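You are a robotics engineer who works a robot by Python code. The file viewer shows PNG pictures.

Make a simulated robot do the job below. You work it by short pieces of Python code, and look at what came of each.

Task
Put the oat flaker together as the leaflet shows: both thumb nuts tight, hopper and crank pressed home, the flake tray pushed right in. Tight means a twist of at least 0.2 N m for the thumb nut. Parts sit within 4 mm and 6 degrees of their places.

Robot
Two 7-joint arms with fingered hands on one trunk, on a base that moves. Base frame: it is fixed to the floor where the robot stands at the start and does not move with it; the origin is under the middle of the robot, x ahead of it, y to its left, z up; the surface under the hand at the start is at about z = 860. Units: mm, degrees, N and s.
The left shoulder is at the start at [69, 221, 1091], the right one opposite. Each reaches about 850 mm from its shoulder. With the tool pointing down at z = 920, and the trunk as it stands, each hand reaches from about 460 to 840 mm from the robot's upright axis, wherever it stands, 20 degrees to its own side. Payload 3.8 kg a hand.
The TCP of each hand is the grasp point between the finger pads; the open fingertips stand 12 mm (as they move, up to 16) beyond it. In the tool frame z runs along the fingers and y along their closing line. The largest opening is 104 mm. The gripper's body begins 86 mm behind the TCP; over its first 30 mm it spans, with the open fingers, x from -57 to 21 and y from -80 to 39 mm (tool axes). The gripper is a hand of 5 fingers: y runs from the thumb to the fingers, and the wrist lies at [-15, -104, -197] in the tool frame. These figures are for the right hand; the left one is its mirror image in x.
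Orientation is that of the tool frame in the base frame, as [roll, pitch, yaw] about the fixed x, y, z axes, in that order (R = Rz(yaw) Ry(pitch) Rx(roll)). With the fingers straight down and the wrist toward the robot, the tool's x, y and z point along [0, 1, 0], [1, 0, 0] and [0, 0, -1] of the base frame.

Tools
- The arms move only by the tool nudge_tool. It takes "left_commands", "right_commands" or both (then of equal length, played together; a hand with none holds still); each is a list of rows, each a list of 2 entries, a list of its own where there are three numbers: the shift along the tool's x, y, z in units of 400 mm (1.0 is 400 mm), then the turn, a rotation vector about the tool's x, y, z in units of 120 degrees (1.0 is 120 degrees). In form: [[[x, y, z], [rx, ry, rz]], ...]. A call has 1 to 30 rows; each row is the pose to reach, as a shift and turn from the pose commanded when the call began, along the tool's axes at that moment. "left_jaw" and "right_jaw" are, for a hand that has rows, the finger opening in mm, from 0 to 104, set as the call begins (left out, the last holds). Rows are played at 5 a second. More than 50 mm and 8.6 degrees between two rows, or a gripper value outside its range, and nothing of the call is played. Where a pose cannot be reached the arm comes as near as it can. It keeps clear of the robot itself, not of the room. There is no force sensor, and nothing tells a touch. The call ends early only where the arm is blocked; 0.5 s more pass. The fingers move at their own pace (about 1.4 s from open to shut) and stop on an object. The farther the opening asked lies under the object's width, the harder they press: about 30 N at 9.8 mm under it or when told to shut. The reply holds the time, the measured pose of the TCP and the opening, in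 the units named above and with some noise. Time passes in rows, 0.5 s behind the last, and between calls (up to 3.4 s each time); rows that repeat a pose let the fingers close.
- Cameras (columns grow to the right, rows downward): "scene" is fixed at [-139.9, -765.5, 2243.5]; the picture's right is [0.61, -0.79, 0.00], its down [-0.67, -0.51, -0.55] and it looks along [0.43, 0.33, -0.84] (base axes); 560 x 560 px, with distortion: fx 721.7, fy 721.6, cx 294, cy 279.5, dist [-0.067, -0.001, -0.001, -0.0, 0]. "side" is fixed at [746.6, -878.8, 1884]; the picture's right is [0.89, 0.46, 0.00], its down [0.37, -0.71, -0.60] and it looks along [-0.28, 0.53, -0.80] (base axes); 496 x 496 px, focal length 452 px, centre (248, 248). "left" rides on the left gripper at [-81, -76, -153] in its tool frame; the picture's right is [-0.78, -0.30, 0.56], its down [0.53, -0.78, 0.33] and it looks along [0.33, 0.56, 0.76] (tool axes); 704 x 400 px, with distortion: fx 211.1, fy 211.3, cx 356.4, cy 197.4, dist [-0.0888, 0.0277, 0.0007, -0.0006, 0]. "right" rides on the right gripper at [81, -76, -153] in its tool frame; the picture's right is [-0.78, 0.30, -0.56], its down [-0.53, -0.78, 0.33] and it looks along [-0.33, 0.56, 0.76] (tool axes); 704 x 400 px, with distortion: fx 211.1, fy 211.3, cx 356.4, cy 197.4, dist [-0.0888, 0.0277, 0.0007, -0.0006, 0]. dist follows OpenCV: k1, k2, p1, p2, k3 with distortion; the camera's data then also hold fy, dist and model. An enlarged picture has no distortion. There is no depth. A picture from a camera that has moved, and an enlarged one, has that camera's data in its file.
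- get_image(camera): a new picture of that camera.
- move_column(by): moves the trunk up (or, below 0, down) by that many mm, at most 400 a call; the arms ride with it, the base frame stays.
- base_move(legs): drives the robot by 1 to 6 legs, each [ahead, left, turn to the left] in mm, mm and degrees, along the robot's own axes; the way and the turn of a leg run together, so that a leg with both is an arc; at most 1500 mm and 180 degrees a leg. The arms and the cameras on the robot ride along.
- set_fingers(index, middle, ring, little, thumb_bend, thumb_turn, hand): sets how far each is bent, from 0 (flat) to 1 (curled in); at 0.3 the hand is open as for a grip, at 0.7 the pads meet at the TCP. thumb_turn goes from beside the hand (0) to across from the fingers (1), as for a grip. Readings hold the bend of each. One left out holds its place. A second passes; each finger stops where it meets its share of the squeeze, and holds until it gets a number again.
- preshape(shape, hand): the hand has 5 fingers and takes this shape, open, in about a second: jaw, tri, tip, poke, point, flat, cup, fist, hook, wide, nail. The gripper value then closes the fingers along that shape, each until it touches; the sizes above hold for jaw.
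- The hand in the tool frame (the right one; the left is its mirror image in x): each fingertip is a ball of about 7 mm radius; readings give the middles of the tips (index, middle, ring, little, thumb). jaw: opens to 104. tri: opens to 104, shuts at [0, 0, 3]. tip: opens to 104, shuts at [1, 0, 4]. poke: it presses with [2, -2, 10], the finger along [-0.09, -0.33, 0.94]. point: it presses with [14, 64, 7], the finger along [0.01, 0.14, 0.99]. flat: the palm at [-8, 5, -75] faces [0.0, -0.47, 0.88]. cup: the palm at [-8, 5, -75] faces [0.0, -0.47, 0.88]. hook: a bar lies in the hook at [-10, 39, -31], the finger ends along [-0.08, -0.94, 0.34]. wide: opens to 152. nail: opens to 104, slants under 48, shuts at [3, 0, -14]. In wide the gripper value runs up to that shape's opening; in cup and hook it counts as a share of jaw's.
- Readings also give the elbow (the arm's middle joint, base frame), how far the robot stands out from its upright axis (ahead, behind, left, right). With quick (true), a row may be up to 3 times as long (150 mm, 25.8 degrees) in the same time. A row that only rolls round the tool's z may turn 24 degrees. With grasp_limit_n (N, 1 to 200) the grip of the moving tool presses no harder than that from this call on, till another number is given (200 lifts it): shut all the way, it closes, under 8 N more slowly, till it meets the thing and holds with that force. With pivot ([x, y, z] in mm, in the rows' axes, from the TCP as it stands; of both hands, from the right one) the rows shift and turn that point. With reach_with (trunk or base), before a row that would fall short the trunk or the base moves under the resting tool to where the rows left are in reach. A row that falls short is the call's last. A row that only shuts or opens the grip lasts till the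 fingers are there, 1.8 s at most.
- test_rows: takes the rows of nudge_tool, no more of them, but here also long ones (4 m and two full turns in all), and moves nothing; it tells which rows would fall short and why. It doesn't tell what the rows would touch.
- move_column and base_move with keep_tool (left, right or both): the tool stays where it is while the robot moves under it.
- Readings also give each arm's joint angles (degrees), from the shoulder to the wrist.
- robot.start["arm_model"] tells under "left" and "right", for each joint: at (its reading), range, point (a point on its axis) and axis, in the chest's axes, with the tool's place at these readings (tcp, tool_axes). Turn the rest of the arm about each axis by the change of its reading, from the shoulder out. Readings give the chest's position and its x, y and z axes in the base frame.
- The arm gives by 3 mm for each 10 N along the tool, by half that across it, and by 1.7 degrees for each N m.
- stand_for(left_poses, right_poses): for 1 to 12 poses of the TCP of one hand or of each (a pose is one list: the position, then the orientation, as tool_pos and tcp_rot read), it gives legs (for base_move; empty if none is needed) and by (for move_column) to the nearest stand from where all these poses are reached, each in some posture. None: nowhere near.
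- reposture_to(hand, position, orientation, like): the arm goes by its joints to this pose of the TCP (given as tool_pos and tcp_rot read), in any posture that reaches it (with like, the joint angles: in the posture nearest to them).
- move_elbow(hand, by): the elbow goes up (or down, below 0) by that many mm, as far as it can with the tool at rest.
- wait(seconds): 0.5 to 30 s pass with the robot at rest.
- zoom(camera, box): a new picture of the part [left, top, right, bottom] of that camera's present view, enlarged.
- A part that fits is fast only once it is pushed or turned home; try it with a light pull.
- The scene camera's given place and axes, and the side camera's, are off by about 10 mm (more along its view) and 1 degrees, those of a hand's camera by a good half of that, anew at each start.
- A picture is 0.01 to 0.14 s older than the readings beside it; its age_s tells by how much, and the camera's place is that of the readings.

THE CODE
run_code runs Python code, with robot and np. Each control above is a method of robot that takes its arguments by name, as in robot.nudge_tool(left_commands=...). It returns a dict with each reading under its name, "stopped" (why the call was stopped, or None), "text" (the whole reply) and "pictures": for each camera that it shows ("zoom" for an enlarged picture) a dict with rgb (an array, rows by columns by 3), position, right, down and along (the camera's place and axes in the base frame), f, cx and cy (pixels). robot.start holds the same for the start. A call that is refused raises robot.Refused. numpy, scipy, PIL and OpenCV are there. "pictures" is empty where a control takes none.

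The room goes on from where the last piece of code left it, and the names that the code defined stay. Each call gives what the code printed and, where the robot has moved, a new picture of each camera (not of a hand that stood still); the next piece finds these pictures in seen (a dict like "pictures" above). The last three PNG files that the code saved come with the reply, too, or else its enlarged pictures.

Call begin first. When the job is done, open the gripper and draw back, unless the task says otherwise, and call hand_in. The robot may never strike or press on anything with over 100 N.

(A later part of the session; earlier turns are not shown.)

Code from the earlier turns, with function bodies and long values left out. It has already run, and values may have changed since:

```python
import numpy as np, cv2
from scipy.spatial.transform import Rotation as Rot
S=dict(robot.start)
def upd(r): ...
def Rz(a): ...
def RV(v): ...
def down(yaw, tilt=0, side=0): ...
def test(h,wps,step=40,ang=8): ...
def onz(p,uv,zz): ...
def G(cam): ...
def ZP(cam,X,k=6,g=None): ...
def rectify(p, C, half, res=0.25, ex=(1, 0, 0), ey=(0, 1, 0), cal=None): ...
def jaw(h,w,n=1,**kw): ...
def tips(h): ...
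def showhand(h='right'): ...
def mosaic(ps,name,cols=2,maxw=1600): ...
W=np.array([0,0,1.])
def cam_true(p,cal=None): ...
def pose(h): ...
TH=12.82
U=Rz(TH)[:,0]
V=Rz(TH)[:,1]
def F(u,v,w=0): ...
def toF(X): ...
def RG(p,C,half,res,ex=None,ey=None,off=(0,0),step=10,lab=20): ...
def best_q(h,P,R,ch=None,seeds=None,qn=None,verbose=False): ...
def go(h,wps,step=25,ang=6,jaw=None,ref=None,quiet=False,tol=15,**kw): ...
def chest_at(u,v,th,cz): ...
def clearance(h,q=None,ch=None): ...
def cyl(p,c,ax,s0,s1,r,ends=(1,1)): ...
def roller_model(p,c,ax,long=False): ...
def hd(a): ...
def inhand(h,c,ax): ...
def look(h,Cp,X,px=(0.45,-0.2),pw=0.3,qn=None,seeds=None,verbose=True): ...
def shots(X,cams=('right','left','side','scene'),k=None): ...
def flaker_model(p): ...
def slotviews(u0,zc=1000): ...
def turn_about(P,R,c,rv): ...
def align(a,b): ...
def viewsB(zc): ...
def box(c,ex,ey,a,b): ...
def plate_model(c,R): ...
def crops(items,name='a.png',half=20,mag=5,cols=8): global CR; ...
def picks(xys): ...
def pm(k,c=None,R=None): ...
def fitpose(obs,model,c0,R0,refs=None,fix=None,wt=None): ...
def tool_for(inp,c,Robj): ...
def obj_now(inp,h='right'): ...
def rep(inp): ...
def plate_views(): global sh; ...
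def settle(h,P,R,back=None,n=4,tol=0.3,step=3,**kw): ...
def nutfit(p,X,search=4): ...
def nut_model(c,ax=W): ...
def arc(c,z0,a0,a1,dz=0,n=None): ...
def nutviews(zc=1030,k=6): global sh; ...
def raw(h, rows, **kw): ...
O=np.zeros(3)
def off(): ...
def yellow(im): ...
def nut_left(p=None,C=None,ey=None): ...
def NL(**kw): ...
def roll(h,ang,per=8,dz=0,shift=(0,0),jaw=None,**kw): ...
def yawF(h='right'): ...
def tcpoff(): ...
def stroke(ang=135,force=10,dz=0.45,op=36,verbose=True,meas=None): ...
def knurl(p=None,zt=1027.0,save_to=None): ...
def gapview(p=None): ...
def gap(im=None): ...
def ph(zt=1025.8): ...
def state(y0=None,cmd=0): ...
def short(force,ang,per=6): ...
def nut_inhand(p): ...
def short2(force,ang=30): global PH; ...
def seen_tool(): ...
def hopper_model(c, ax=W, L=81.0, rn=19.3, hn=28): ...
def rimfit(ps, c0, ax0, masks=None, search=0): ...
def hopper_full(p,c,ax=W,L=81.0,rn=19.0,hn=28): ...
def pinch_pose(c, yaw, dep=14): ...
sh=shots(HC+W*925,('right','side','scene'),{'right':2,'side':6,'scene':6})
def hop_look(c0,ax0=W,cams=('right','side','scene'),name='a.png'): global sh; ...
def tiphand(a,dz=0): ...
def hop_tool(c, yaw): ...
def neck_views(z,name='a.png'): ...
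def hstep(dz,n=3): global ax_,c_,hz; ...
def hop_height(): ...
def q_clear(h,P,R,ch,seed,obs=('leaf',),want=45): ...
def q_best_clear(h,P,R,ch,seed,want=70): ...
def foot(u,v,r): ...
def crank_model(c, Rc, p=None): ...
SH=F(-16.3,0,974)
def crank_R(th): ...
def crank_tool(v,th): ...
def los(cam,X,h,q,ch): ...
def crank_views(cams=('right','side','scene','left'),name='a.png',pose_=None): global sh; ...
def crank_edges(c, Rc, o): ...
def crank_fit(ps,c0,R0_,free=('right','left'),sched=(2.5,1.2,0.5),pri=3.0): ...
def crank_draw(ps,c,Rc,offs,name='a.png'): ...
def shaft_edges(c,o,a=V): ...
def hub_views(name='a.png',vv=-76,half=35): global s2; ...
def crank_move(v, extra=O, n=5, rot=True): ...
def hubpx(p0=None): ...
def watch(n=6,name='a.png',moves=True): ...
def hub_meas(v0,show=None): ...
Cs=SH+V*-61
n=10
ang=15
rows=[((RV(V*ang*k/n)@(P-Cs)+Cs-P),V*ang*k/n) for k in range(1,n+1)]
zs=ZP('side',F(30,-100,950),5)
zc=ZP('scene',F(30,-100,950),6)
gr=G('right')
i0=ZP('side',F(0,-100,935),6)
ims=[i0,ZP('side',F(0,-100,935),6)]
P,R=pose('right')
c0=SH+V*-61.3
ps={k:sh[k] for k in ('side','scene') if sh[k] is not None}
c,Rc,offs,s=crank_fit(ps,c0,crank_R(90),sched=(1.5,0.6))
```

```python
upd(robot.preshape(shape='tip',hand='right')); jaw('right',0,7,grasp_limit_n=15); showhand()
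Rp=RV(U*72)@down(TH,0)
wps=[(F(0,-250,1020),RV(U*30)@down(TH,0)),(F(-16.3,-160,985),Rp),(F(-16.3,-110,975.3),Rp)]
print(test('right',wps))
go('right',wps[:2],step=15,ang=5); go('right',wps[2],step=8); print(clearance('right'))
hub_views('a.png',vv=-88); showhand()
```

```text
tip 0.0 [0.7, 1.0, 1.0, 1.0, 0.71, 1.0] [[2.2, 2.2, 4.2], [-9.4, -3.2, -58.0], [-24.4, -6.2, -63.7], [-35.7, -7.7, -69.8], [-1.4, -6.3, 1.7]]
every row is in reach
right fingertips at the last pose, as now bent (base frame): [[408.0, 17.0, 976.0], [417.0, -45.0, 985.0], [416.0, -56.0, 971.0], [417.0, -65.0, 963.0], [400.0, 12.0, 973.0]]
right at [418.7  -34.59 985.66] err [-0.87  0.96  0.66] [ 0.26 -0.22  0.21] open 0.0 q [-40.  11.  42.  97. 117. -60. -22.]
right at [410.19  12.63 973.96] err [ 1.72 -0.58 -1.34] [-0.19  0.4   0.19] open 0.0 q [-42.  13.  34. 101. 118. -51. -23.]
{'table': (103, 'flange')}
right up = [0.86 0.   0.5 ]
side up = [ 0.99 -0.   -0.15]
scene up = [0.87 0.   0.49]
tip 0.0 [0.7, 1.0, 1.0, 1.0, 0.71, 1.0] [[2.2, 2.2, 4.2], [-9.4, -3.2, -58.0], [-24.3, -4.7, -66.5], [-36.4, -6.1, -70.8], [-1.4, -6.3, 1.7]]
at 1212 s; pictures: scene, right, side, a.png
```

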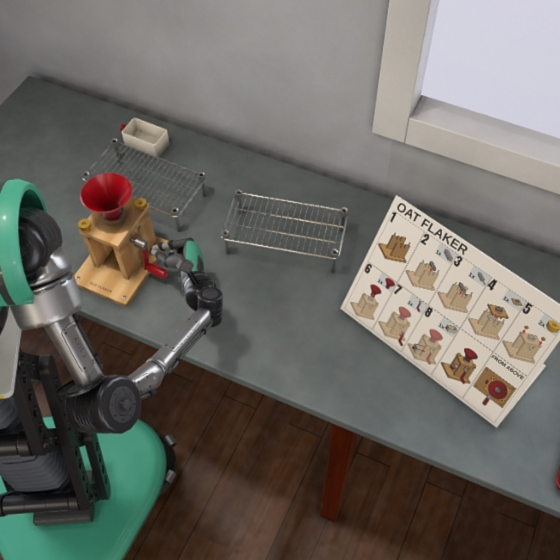

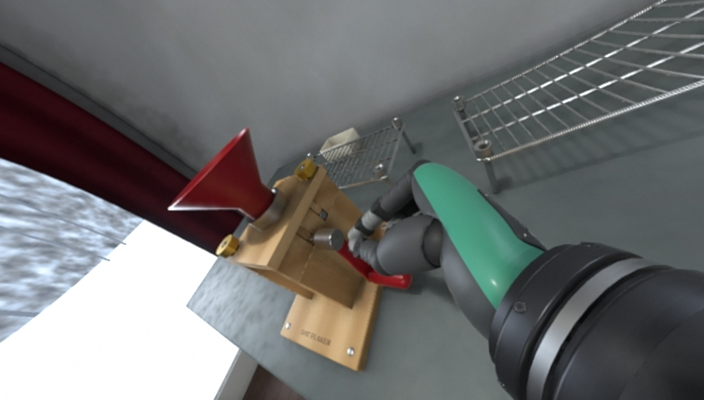

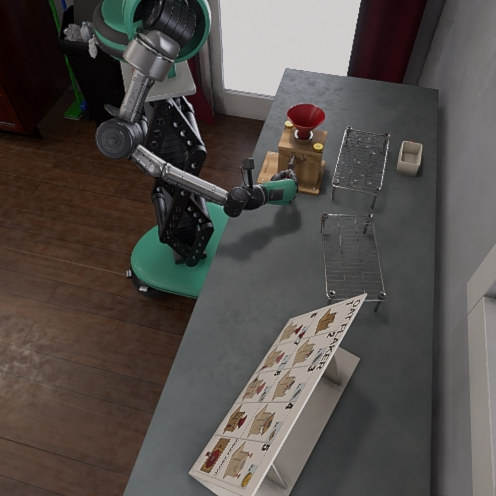

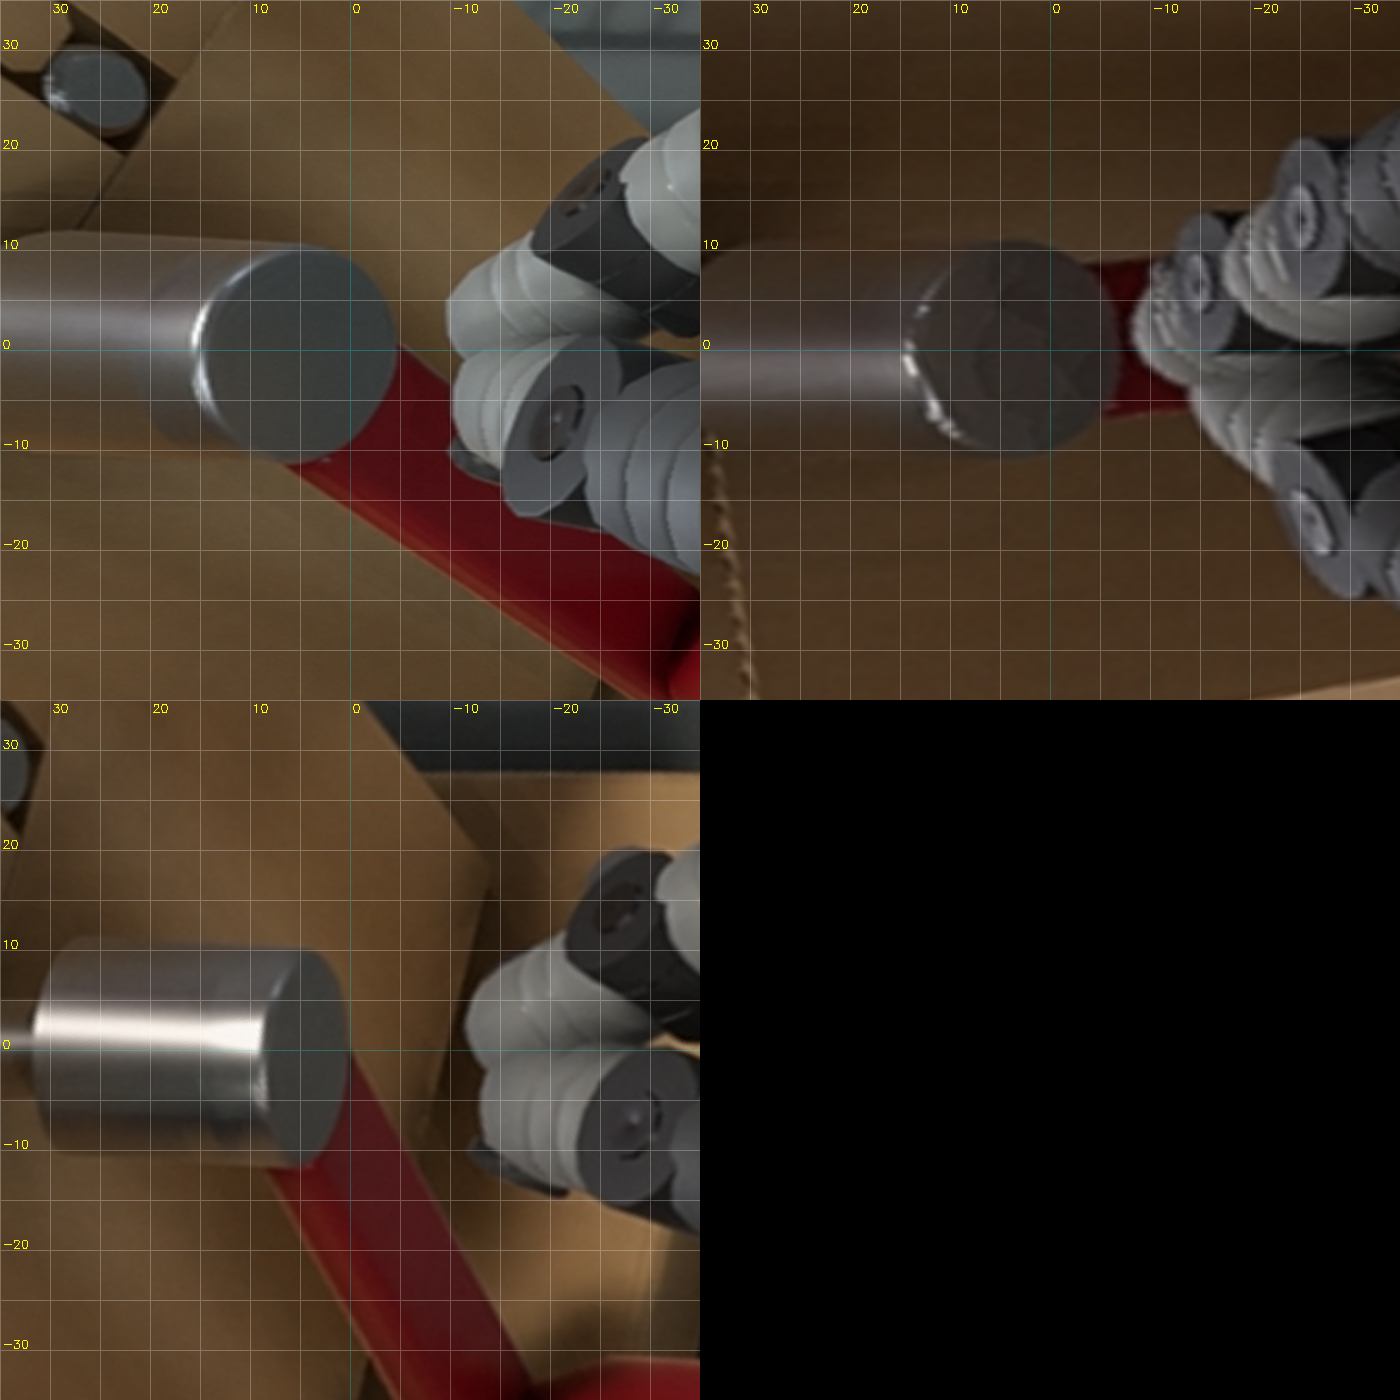

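```python
def hub_pos(show=None):
    Xc=SH+V*-72; p=ZP('scene',Xc,6); o,_=cam_true(p); _,_,m=shaft_edges(Xc,o); m=m if m@W>0 else -m
    im=rectify(p,Xc,30,0.1,m,V).astype(float).mean(2)[270:310].mean(0); g=np.gradient(cv2.GaussianBlur(im[None],(0,1),3)[0])
    a=np.argmax(g[60:260])+60; b=np.argmin(g[a+150:a+280])+a+150
    if show is not None: show.append(RG(p,Xc+V*-5,35,0.14,ex=m,ey=V,step=5,lab=10,off=(0,-77)))
    return round(-72+30-(a+.5)*0.1-4.3,1),round(-72+30-(b+.5)*0.1-4.3,1)
ims=[]; print(hub_pos(ims))
raw('right',[(V*k+W*0.8*k/14,O) for k in (3,6,9,11,13,14)]); cv=14; print(cv,hub_pos(),np.round(toF(pose('right')[0]),1))
for i in range(4):
    raw('right',[(V*k,O) for k in (1,2,3)]); cv+=3
    print(cv,hub_pos(ims),np.round(toF(pose('right')[0]),1),tips('right')[[0,4]].tolist())
mosaic(ims,'a.png',3)
```

```text
(np.float64(-60.8), np.float64(-83.6))
14 (np.float64(-60.8), np.float64(-83.6)) [-15.  -97.2 974.4]
17 (np.float64(-57.6), np.float64(-80.4)) [-15.5 -94.4 975.5] [[4.1, 2.1, 4.0], [-1.4, -6.6, 3.0]]
20 (np.float64(-56.2), np.float64(-78.9)) [-16.1 -91.1 974.8] [[2.1, 1.3, 3.8], [-2.0, -6.9, 3.4]]
23 (np.float64(-55.8), np.float64(-78.0)) [-15.6 -90.8 975.3] [[2.0, 2.0, 3.4], [-2.9, -9.1, 4.0]]
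26 (np.float64(-55.8), np.float64(-78.0)) [-13.5 -90.1 976.4] [[2.4, 0.7, 2.8], [-2.9, -9.1, 4.0]]
at 1224 s; pictures: scene, right, side, a.png
```

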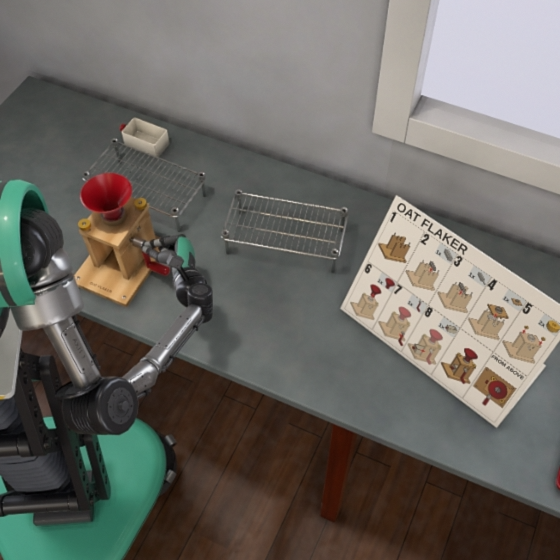

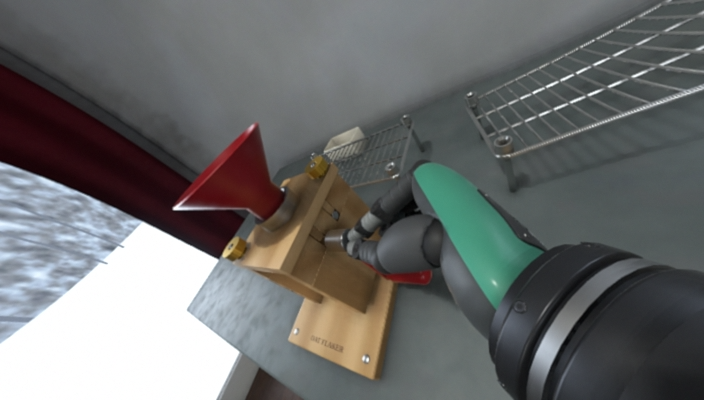

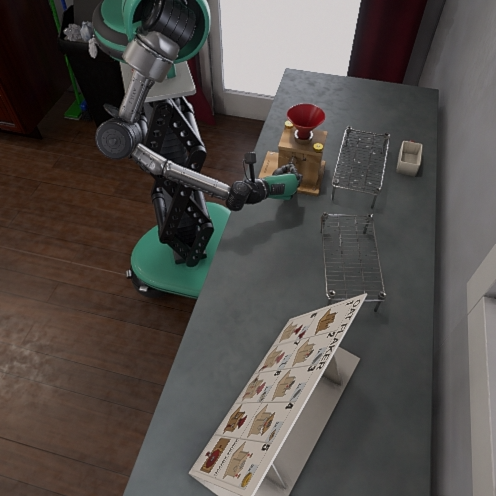

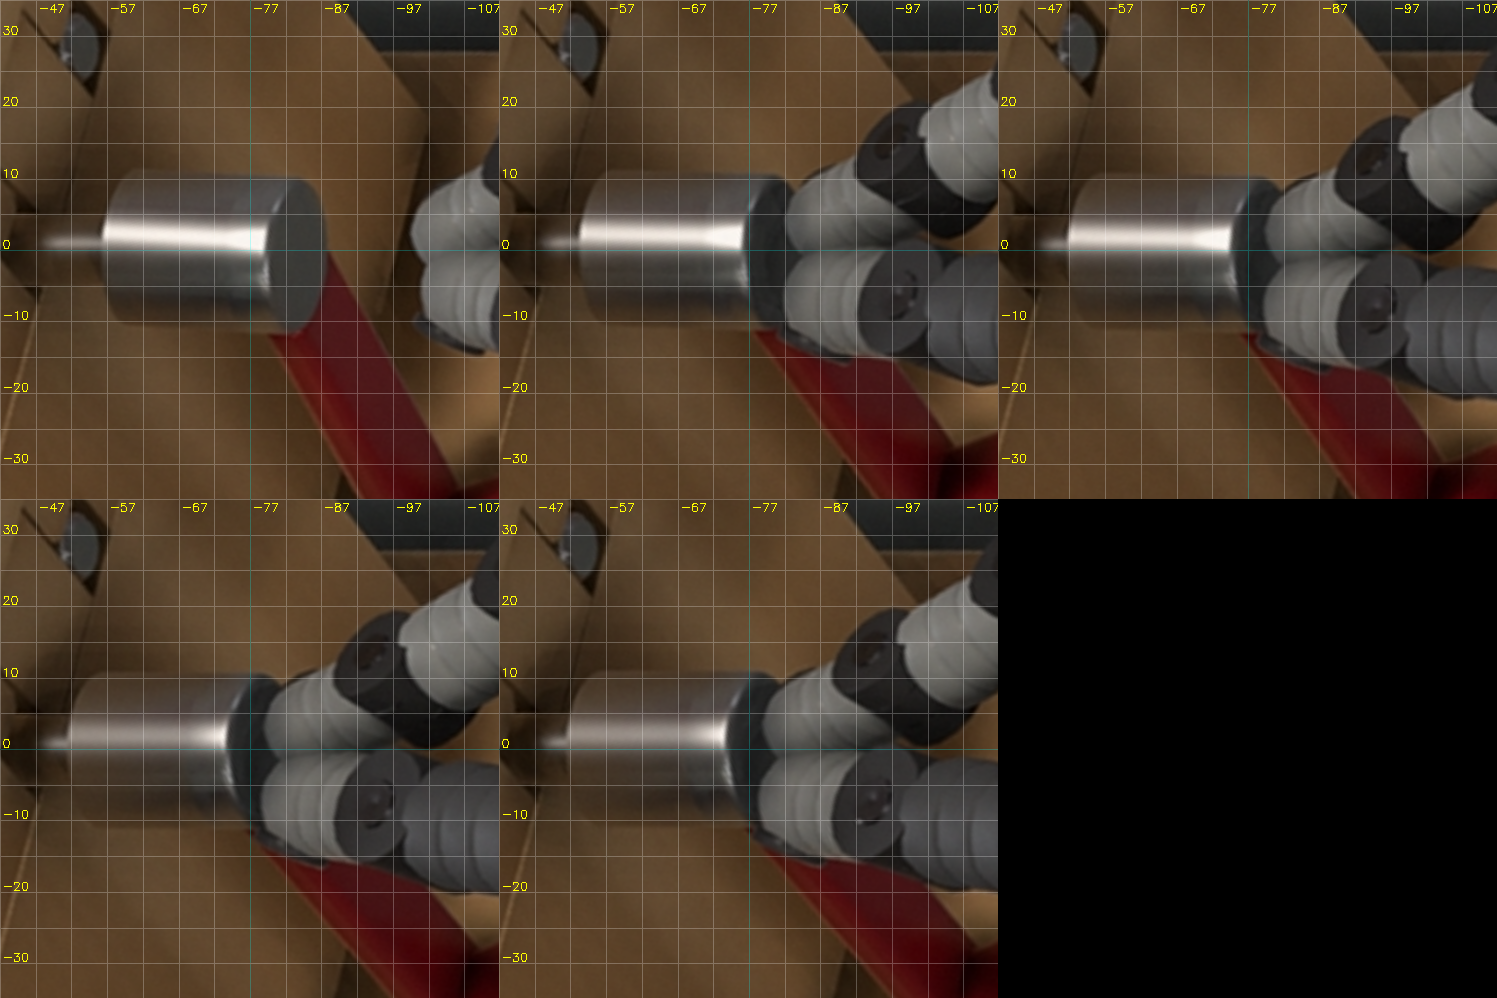

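```python
ims=[]
raw('right',[(V*k,O) for k in (1,2,3,3)]); cv+=3
print(cv,hub_pos(ims),np.round(toF(pose('right')[0]),1),tips('right')[[0,4]].tolist())
raw('right',[(V*-k,O) for k in (3,6,9,12,16,20,25,30,35,40)]); cv-=40
print(cv,hub_pos(ims),np.round(toF(pose('right')[0]),1))
c0=SH+V*-56; crank_views(('right','scene'),pose_=(c0,crank_R(90)),name='b.png')
c,Rc,offs,s=crank_fit({k:sh[k] for k in ('right','scene')},c0,crank_R(90),sched=(1.5,0.6)); print(toF(c),Rot.from_matrix(Rz(TH).T@Rc@crank_R(90).T@Rz(TH)).as_rotvec(degrees=True),offs,s)
zl=ZP('left',F(0,45,974),6); ims.append(RG(zl,F(0,47,974),35,0.14,ex=W,ey=U,step=5,lab=10))
mosaic(ims,'a.png',3)
```

```text
29 (np.float64(-55.8), np.float64(-78.0)) [-13.4 -90.1 976.3] [[2.4, 0.7, 2.8], [-2.9, -9.1, 4.0]]
-11 (np.float64(-55.8), np.float64(-78.0)) [ -15.2 -123.3  974.8]
[-16.16 -56.6  973.83] [-0.91 -0.98  0.09] {'right': array([-0.66, -1.73,  1.35])} 10.425180646785293
at 1237 s; pictures: scene, right, side, b.png, a.png
```

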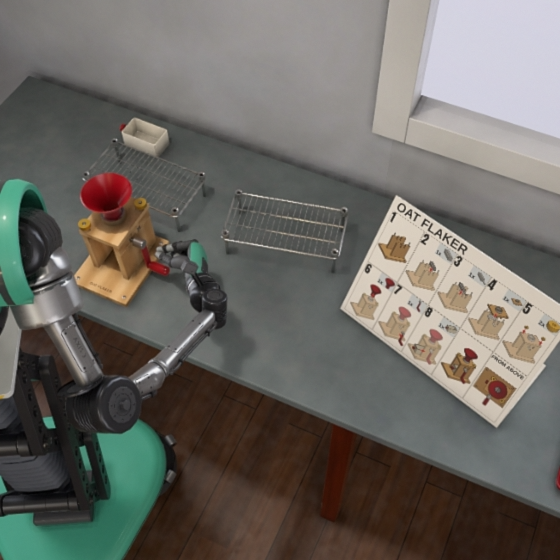

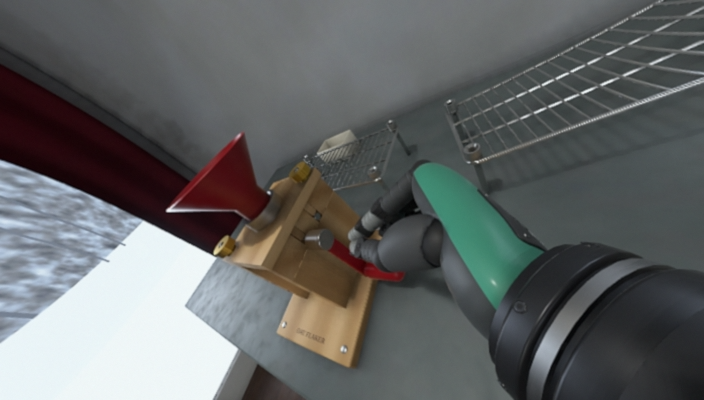

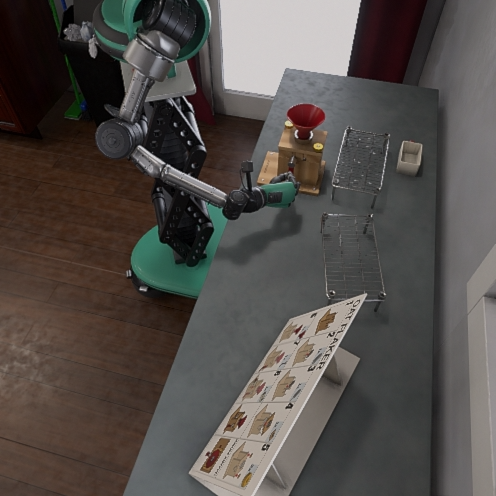

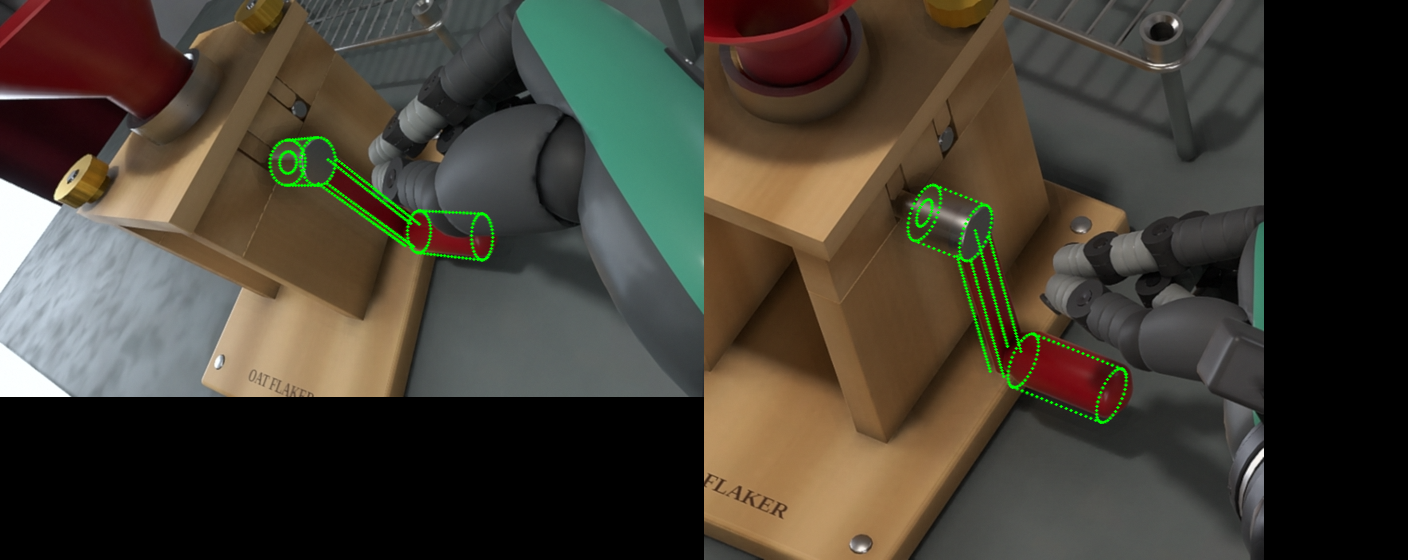

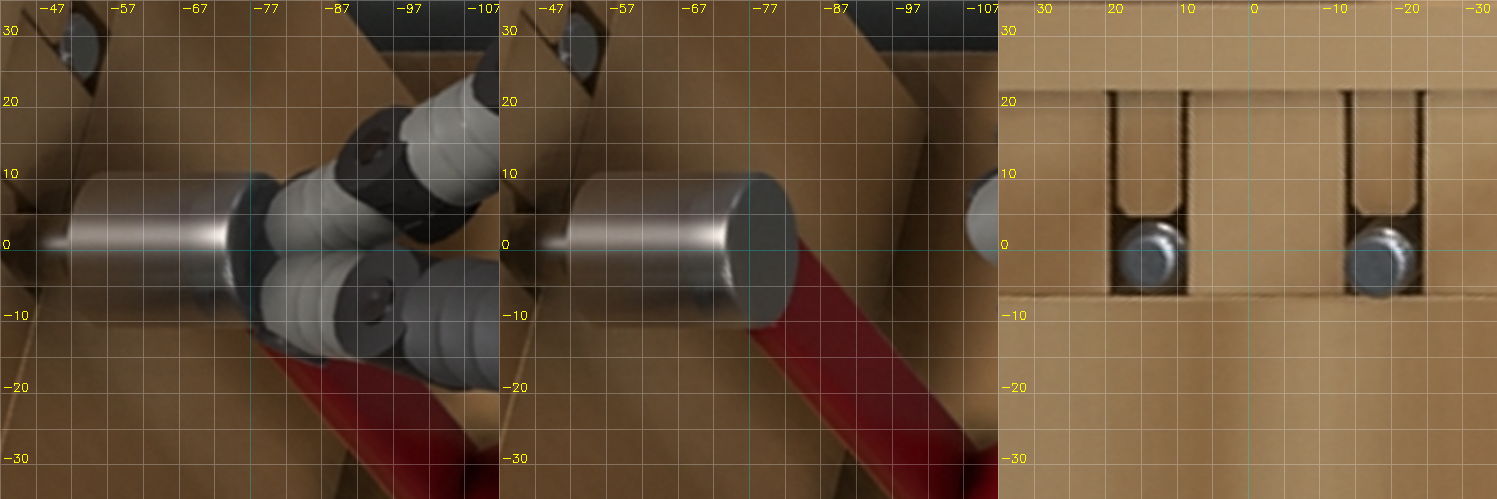

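```python
jaw('right',36,4); showhand()
go('right',(F(-15.8,-72.5,975.3),Rp),step=7)
jaw('right',0,7,grasp_limit_n=9); showhand(); ims=[]
print(0,hub_pos(ims),np.round(toF(pose('right')[0]),1)); cv=0
for i in range(3):
    raw('right',[(V*-k,O) for k in (0.8,1.6,2.4)]); cv-=2.4
    print(cv,hub_pos(ims),np.round(toF(pose('right')[0]),1),tips('right')[[0,4]].tolist())
mosaic(ims,'a.png',2)
```

```text
tip 31.9 [0.56, 0.93, 0.95, 0.96, 0.58, 1.0] [[0.2, 25.4, 3.9], [-9.1, -4.6, -47.1], [-24.9, -6.6, -56.1], [-36.5, -9.4, -62.2], [0.1, -24.6, 3.0]]
right at [401.08  52.15 977.16] err [0.44 2.26 1.86] [ 0.11 -0.04  0.17] open 31.9 q [-42.  14.  28. 104. 119. -44. -24.]
tip 18.1 [0.64, 0.99, 1.0, 1.0, 0.63, 1.0] [[0.4, 15.0, 4.0], [-7.3, -3.3, -54.5], [-25.4, -6.4, -63.1], [-35.8, -7.4, -68.0], [-0.8, -17.2, 3.3]]
0 (np.float64(-56.0), np.float64(-78.2)) [-14.8 -70.4 977.3]
-2.4 (np.float64(-57.2), np.float64(-79.6)) [-15.  -74.4 976.2] [[0.4, 15.0, 4.0], [-0.8, -17.2, 3.3]]
-4.8 (np.float64(-58.8), np.float64(-81.0)) [-15.6 -74.5 975.6] [[0.4, 15.0, 4.0], [-0.8, -17.2, 3.3]]
-7.199999999999999 (np.float64(-59.8), np.float64(-82.0)) [-15.4 -76.9 976.8] [[0.6, 15.1, 2.9], [0.7, -17.0, 3.1]]
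at 1252 s; pictures: scene, right, side, a.png
```

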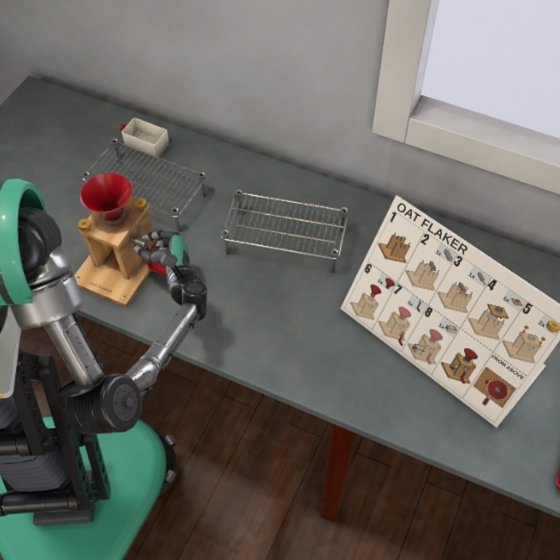

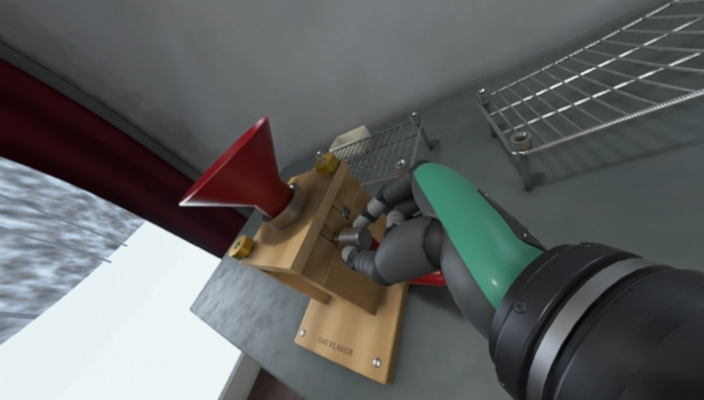

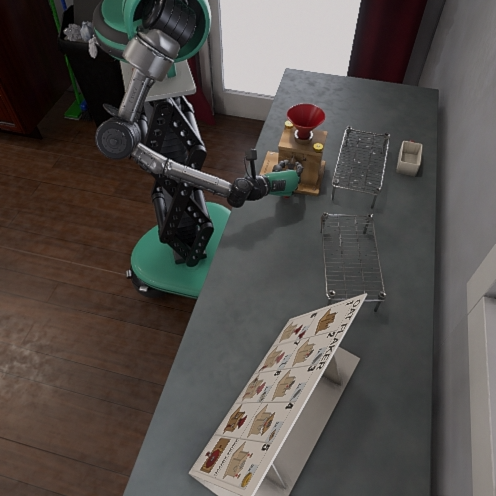

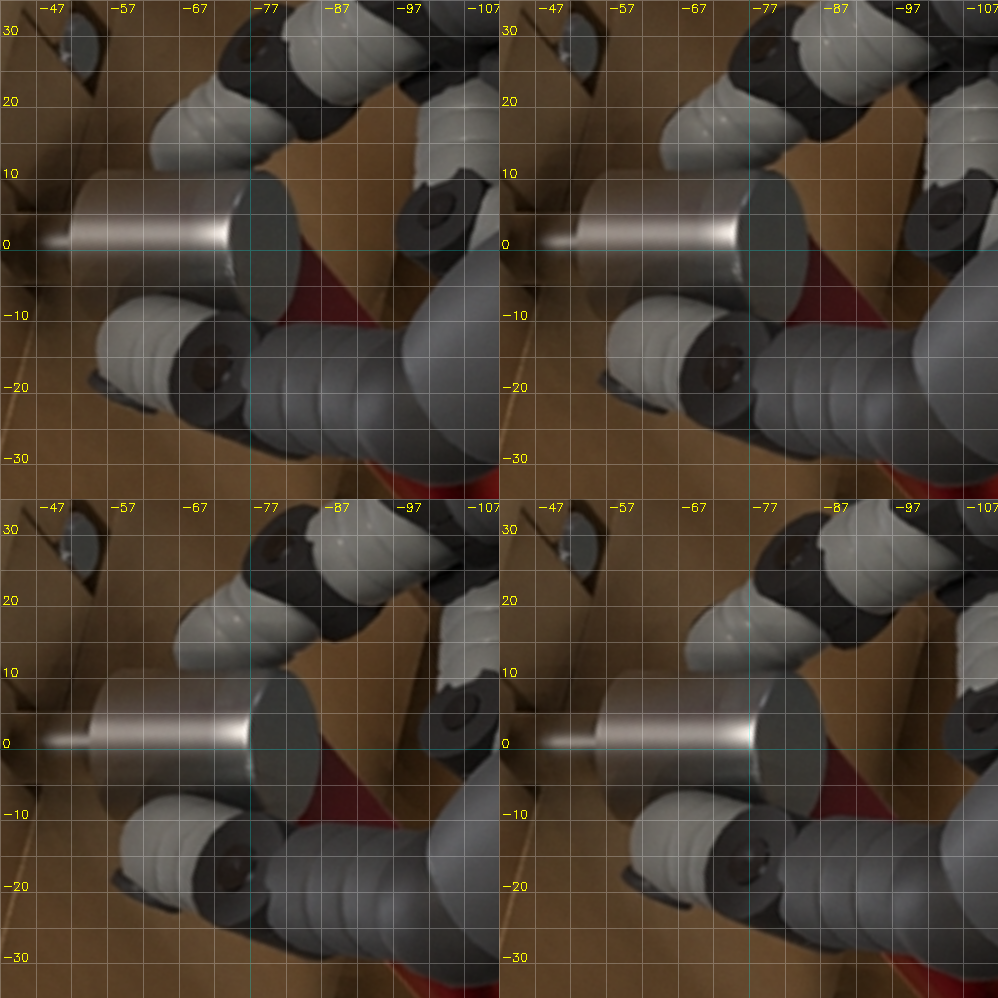

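```python
ims=[RG(zl,F(0,47,974),35,0.14,ex=W,ey=U,step=5,lab=10)]
zl2=ZP('left',F(0,45,974),6); ims.append(RG(zl2,F(0,47,974),35,0.14,ex=W,ey=U,step=5,lab=10))
for i in range(2):
    raw('right',[(V*-k,O) for k in (0.8,1.6)]); cv-=1.6
    hp=hub_pos(ims); print(cv,hp,np.round(toF(pose('right')[0]),1),tips('right')[[0,4]].tolist())
    if hp[0]<-61.2: break
mosaic(ims,'a.png',2)
```

```text
-8.799999999999999 (np.float64(-59.8), np.float64(-82.0)) [-15.2 -77.2 977.1] [[0.6, 15.1, 2.9], [0.7, -17.0, 3.1]]
-10.399999999999999 (np.float64(-59.8), np.float64(-82.0)) [-15.  -78.2 977. ] [[0.6, 15.1, 2.9], [0.0, -17.7, 2.4]]
at 1253 s; pictures: scene, side, a.png
```

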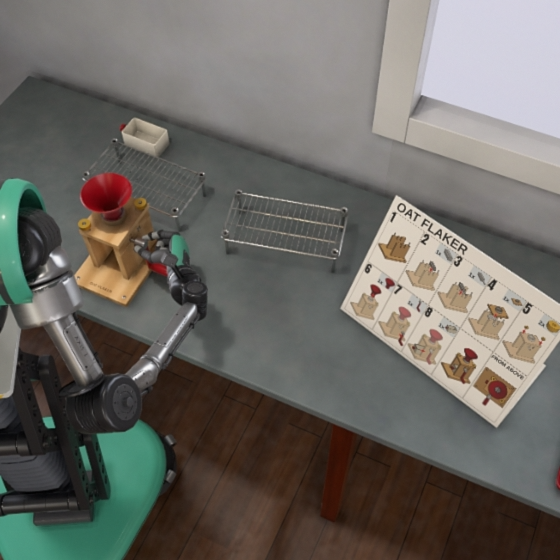

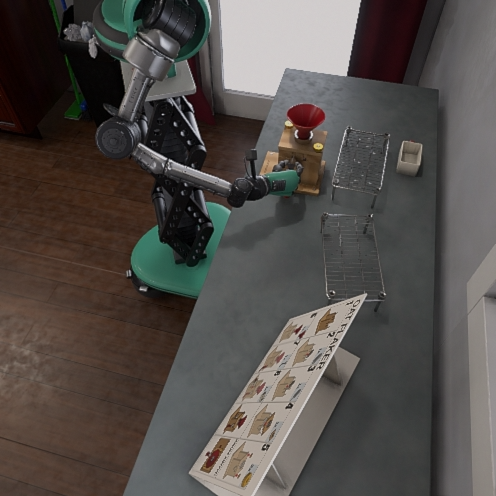

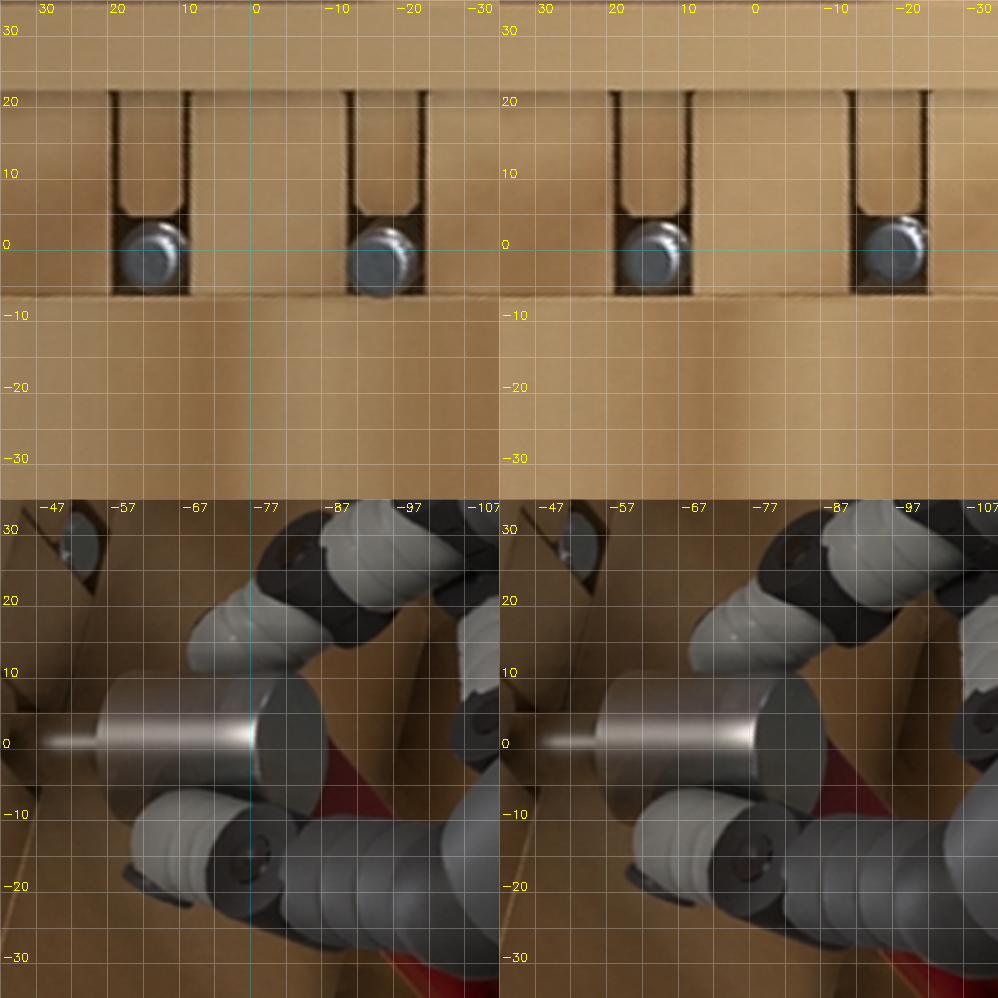

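```python
for i in range(10):
    raw('right',[(V*0.5,O),(V*1.0,O)]); hp=hub_pos(); print(hp,end=' ')
    if hp[0]>-58.4: break
jaw('right',36,4); showhand()
raw('right',[(V*-k+W*k*0.15,O) for k in (4,8,14,20,28,36,44,52,60)])
go('right',[(F(-10,-220,1030),RV(U*35)@down(TH,0)),(F(20,-260,1120),down(TH,0))],step=15,ang=5)
print(hub_pos())
zt=ZP('side',np.array([694,345,890.]),6); zs=ZP('scene',np.array([694,345,890.]),6)
mosaic([RG(zt,F(334,150,911),80,0.2,off=(334,150)),RG(zs,F(334,150,911),80,0.2,off=(334,150)),zt,zs],'a.png',2)
```

```text
(np.float64(-59.8), np.float64(-82.0)) (np.float64(-59.8), np.float64(-82.0)) (np.float64(-59.8), np.float64(-82.0)) (np.float64(-59.8), np.float64(-82.0)) (np.float64(-59.8), np.float64(-82.0)) (np.float64(-59.8), np.float64(-82.0)) (np.float64(-59.6), np.float64(-81.9)) (np.float64(-59.4), np.float64(-81.4)) (np.float64(-58.2), np.float64(-80.4)) tip 37.3 [0.56, 0.93, 0.95, 0.97, 0.55, 1.0] [[0.2, 24.6, 4.4], [-7.6, -3.9, -47.4], [-25.8, -7.2, -55.7], [-36.3, -7.8, -62.6], [0.0, -26.3, 2.8]]
right at [ 476.71 -124.71 1120.96] err [-0.44  0.29  0.96] [ 0.24 -0.15 -0.24] open 37.6 q [-50.  29.  62. 138.  50. -77.  20.]
(np.float64(-58.0), np.float64(-80.2))
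at 1267 s; pictures: scene, right, side, a.png
```

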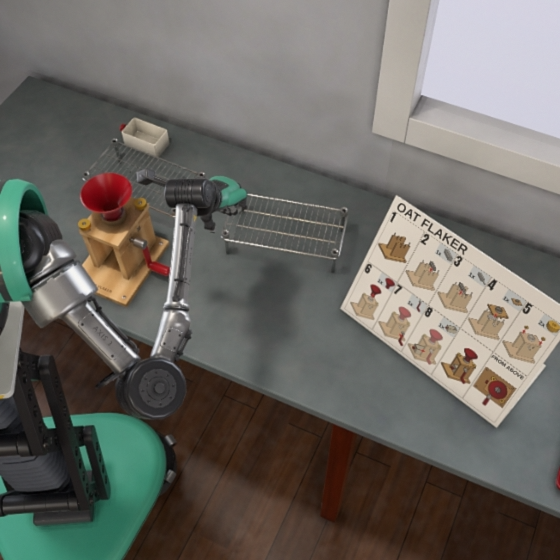

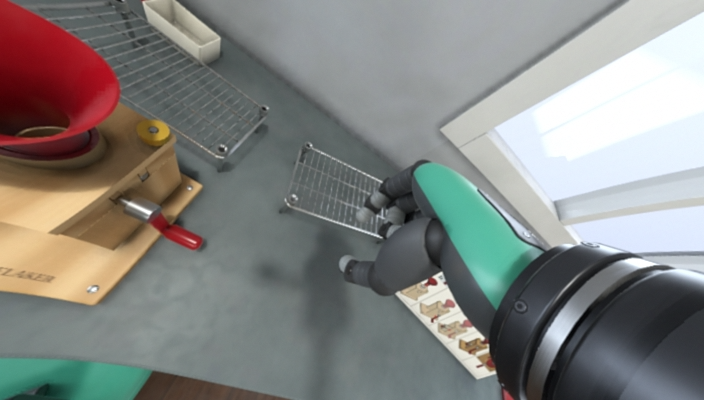

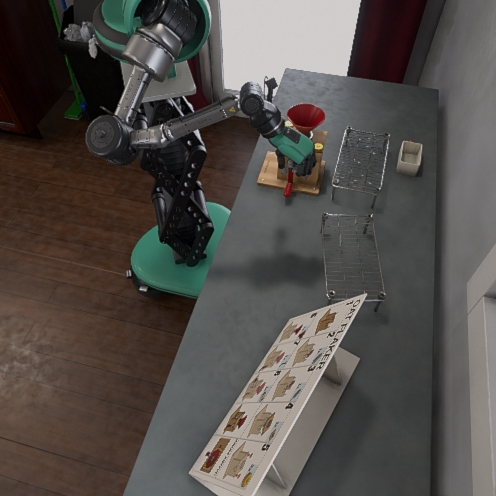

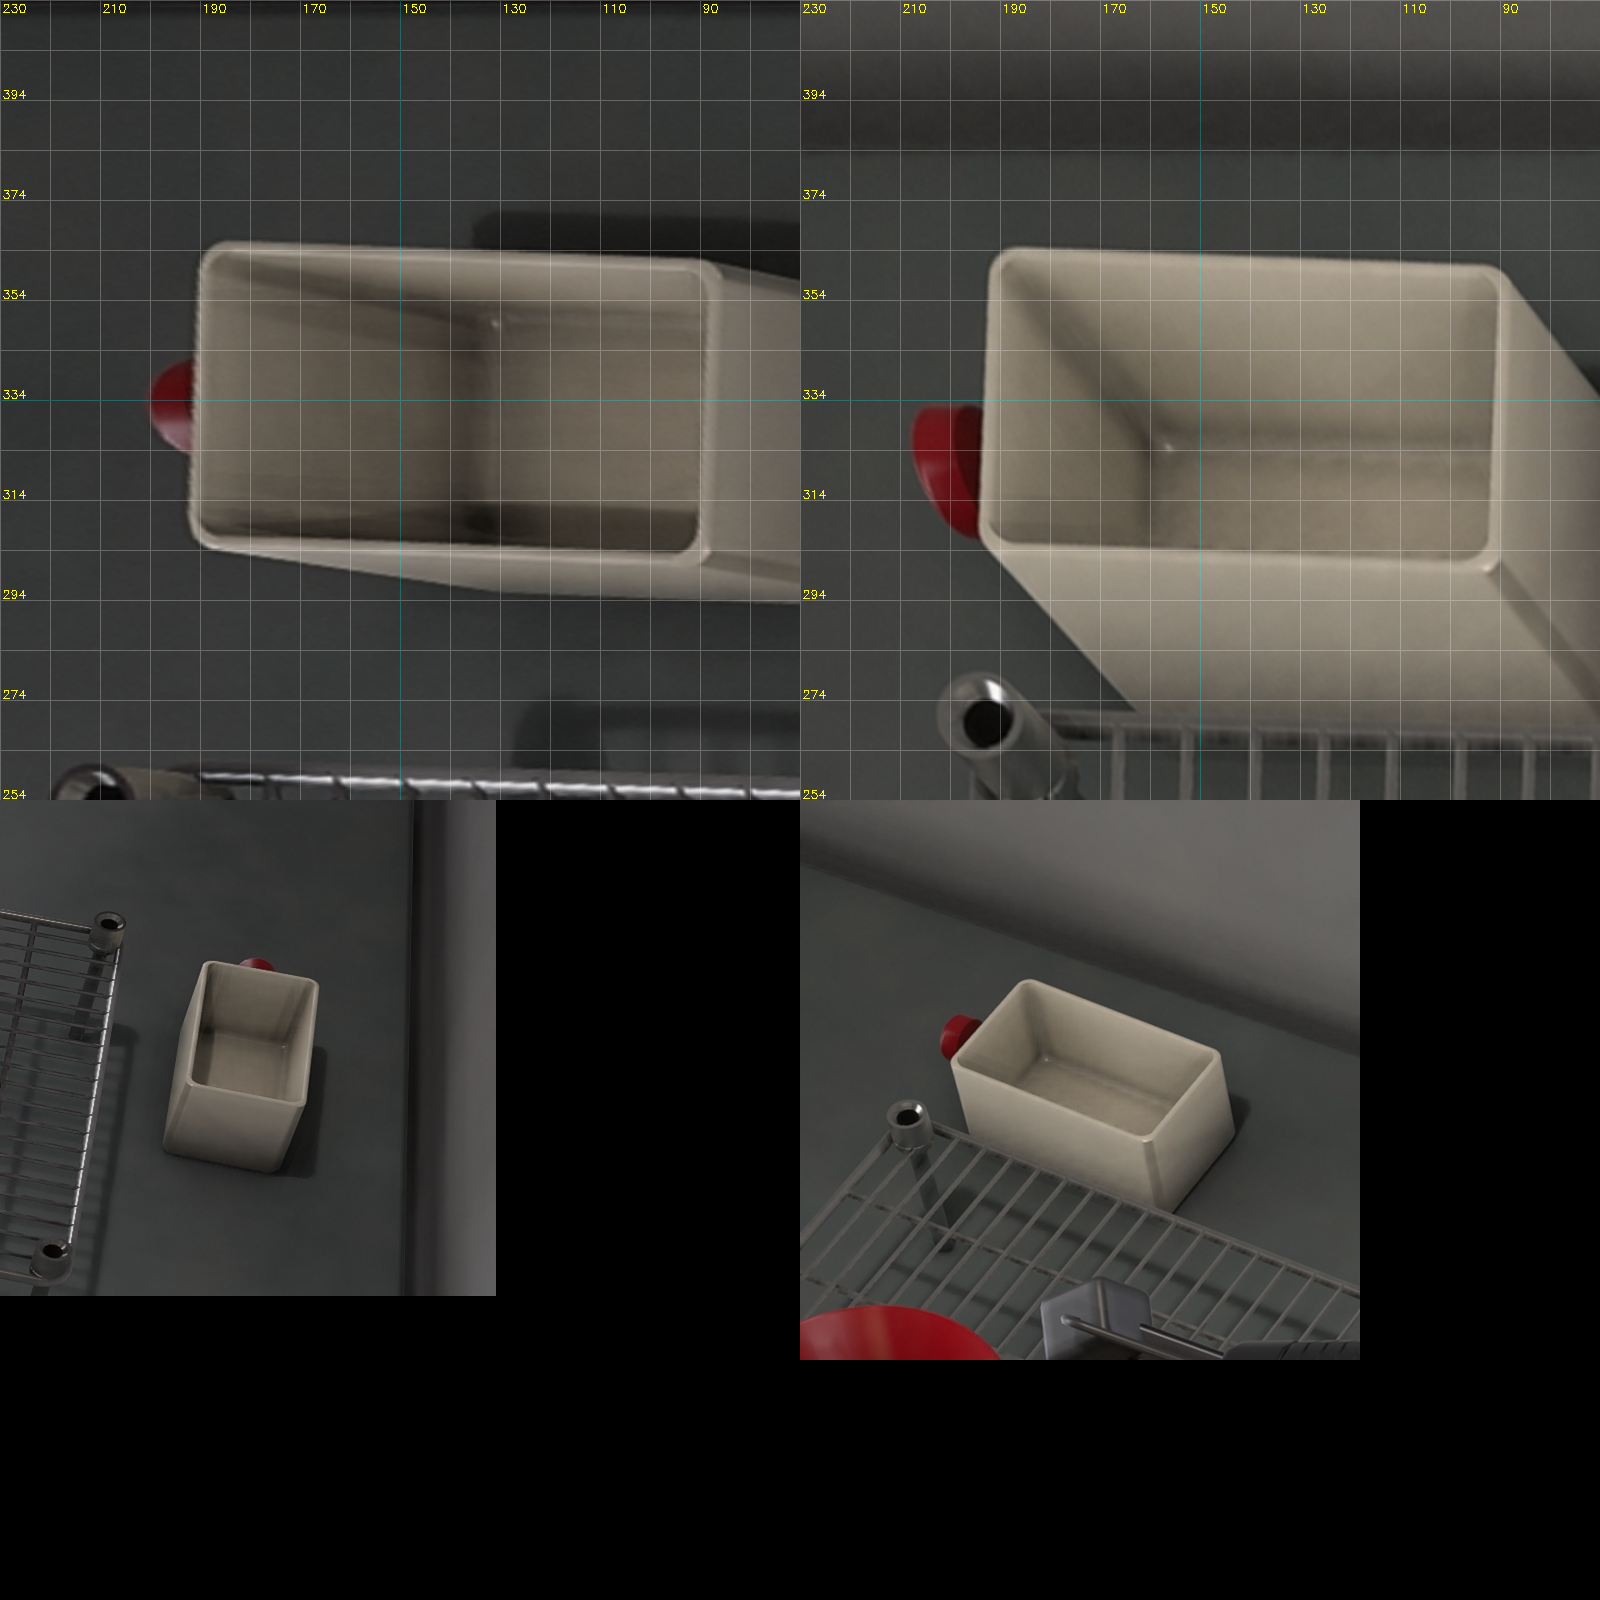

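```python
gd=G('side')
for px in [(240,118),(190,122),(120,133),(30,133)]: print(px,np.round(toF(onz(gd,px,0))))
TA=Rz(-2.2)@V; TB=Rz(-2.2)@U   # TA: toward the knob ; TB: across
TC=F(332.8,140.3,0)
LEAN=22
Rg=RV(-TB*LEAN)@down(TH-2.2,0); print(np.round(Rz(TH).T@Rg,2))
Pg=TC+TA*22+W*896
Rpl=Rz(92.2)@Rg; Ppl=F(-100,0,912)
for (u,v,th) in [(-415,240,35),(-415,240,50),(-415,200,60),(-400,150,70)]:
  for cz in (1375,1300):
    ch=chest_at(u,v,TH+th,cz); out=[]
    for P_,R_ in ((Pg,Rg),(Pg+W*250,Rg),(Ppl,Rpl)):
        cc,q,e,el=best_q('right',P_,R_,ch,seeds=[[30,70,-20,70,60,-60,30],[0,70,-20,100,80,-40,-30]])
        out.append((np.round(q).astype(int).tolist(),round(e),clearance('right',q,ch).get('hopper')))
    print((u,v,th,cz),*out)
for (u,v,th) in [(-560,0,20),(-560,-60,35),(-600,-100,35),(-520,-150,50)]:
    ch=chest_at(u,v,TH+th,1375); out=[]
    for P_,R_ in ((Ppl,Rpl),(Ppl+W*150-U*50,Rpl),(F(-135,0,912),down(TH,40)),(F(-85,0,912),down(TH,40))):
        cc,q,e,el=best_q('right',P_,R_,ch,seeds=[[30,70,-20,70,60,-60,30],[0,70,-20,100,80,-40,-30]])
        out.append((np.round(q).astype(int).tolist(),round(e)))
    print((u,v,th),*out)
```

```text
(240, 118) [-580. 1330.    0.]
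(190, 122) [-889. 1208.    0.]
(120, 133) [-1290.   990.     0.]
(30, 133) [-1856.   846.    -0.]
[[ 0.04  1.   -0.01]
 [ 0.93 -0.04 -0.37]
 [-0.37  0.   -0.93]]
(-415, 240, 35, 1375) ([46, 21, -25, 24, -10, -52, 42], 0, (72, 'fore')) ([52, 41, -33, 68, 13, -90, 32], 0, (97, 'elbow')) ([-19, 105, -74, 124, 89, 38, -64], 0, (68, 'flange'))
(-415, 240, 35, 1300) ([40, 35, -28, 59, 3, -72, 40], 0, (-30, 'elbow')) ([70, 53, -51, 75, 30, -96, 37], 0, (83, 'elbow')) ([-9, 121, -85, 136, 82, 43, -58], 0, (68, 'flange'))
(-415, 240, 50, 1375) ([19, 46, -21, 57, 7, -64, 50], 0, (25, 'elbow')) ([24, 67, -16, 86, 27, -92, 42], 0, (119, 'elbow')) ([-34, 100, -80, 122, 93, 62, -65], 0, (68, 'flange'))
(-415, 240, 50, 1300) ([13, 54, -11, 77, 13, -75, 48], 0, (-26, 'elbow')) ([41, 79, -28, 91, 40, -96, 43], 0, (96, 'elbow')) ([-29, 113, -91, 133, 87, 70, -62], 0, (68, 'flange'))
(-415, 200, 60, 1375) ([5, 52, -12, 64, 11, -67, 57], 0, (34, 'elbow')) ([11, 94, -24, 91, 51, -81, 62], 0, None) ([-41, 94, -78, 124, 100, 71, -68], 0, (68, 'flange'))
(-415, 200, 60, 1300) ([-5, 69, -8, 82, 26, -74, 63], 0, (23, 'elbow')) ([30, 102, -33, 96, 58, -85, 57], 0, None) ([-37, 105, -89, 135, 93, 81, -67], 0, (65, 'fore'))
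(-400, 150, 70, 1375) ([-12, 60, -7, 72, 20, -70, 69], 0, (60, 'elbow')) ([-41, 70, 45, 98, 33, -97, 53], 0, None) ([-41, 85, -81, 127, 105, 79, -74], 0, (66, 'fore'))
(-400, 150, 70, 1300) ([-4, 94, -36, 88, 47, -63, 89], 0, None) ([40, 115, -50, 102, 65, -83, 65], 0, None) ([-41, 94, -89, 138, 97, 88, -73], 0, (49, 'fore'))
(-560, 0, 20) ([12, 46, -44, 102, 49, -39, -42], 0) ([11, 56, -33, 130, 50, -58, -26], 0) ([-5, 27, -54, 99, -66, -71, 101], 0) ([1, 27, -51, 94, -62, -66, 101], 0)
(-560, -60, 35) ([2, 53, -38, 108, 34, -37, -19], 0) ([0, 62, -24, 136, 39, -57, -8], 0) ([-5, 26, -53, 98, -64, -84, 103], 0) ([-1, 28, -49, 95, -60, -79, 103], 0)
(-600, -100, 35) ([13, 46, -41, 98, 39, -39, -26], 0) ([14, 54, -32, 125, 41, -60, -13], 0) ([4, 22, -53, 90, -60, -81, 102], 0) ([8, 23, -50, 85, -57, -76, 102], 0)
(-520, -150, 50) ([-5, 53, -35, 115, 12, -44, 8], 0) ([-1, 59, -28, 141, 22, -68, 12], 0) ([-9, 13, -43, 93, -72, -91, 102], 0) ([-3, 20, -45, 92, -63, -91, 103], 0)
at 1267 s; pictures: none, as the robot has not moved
```

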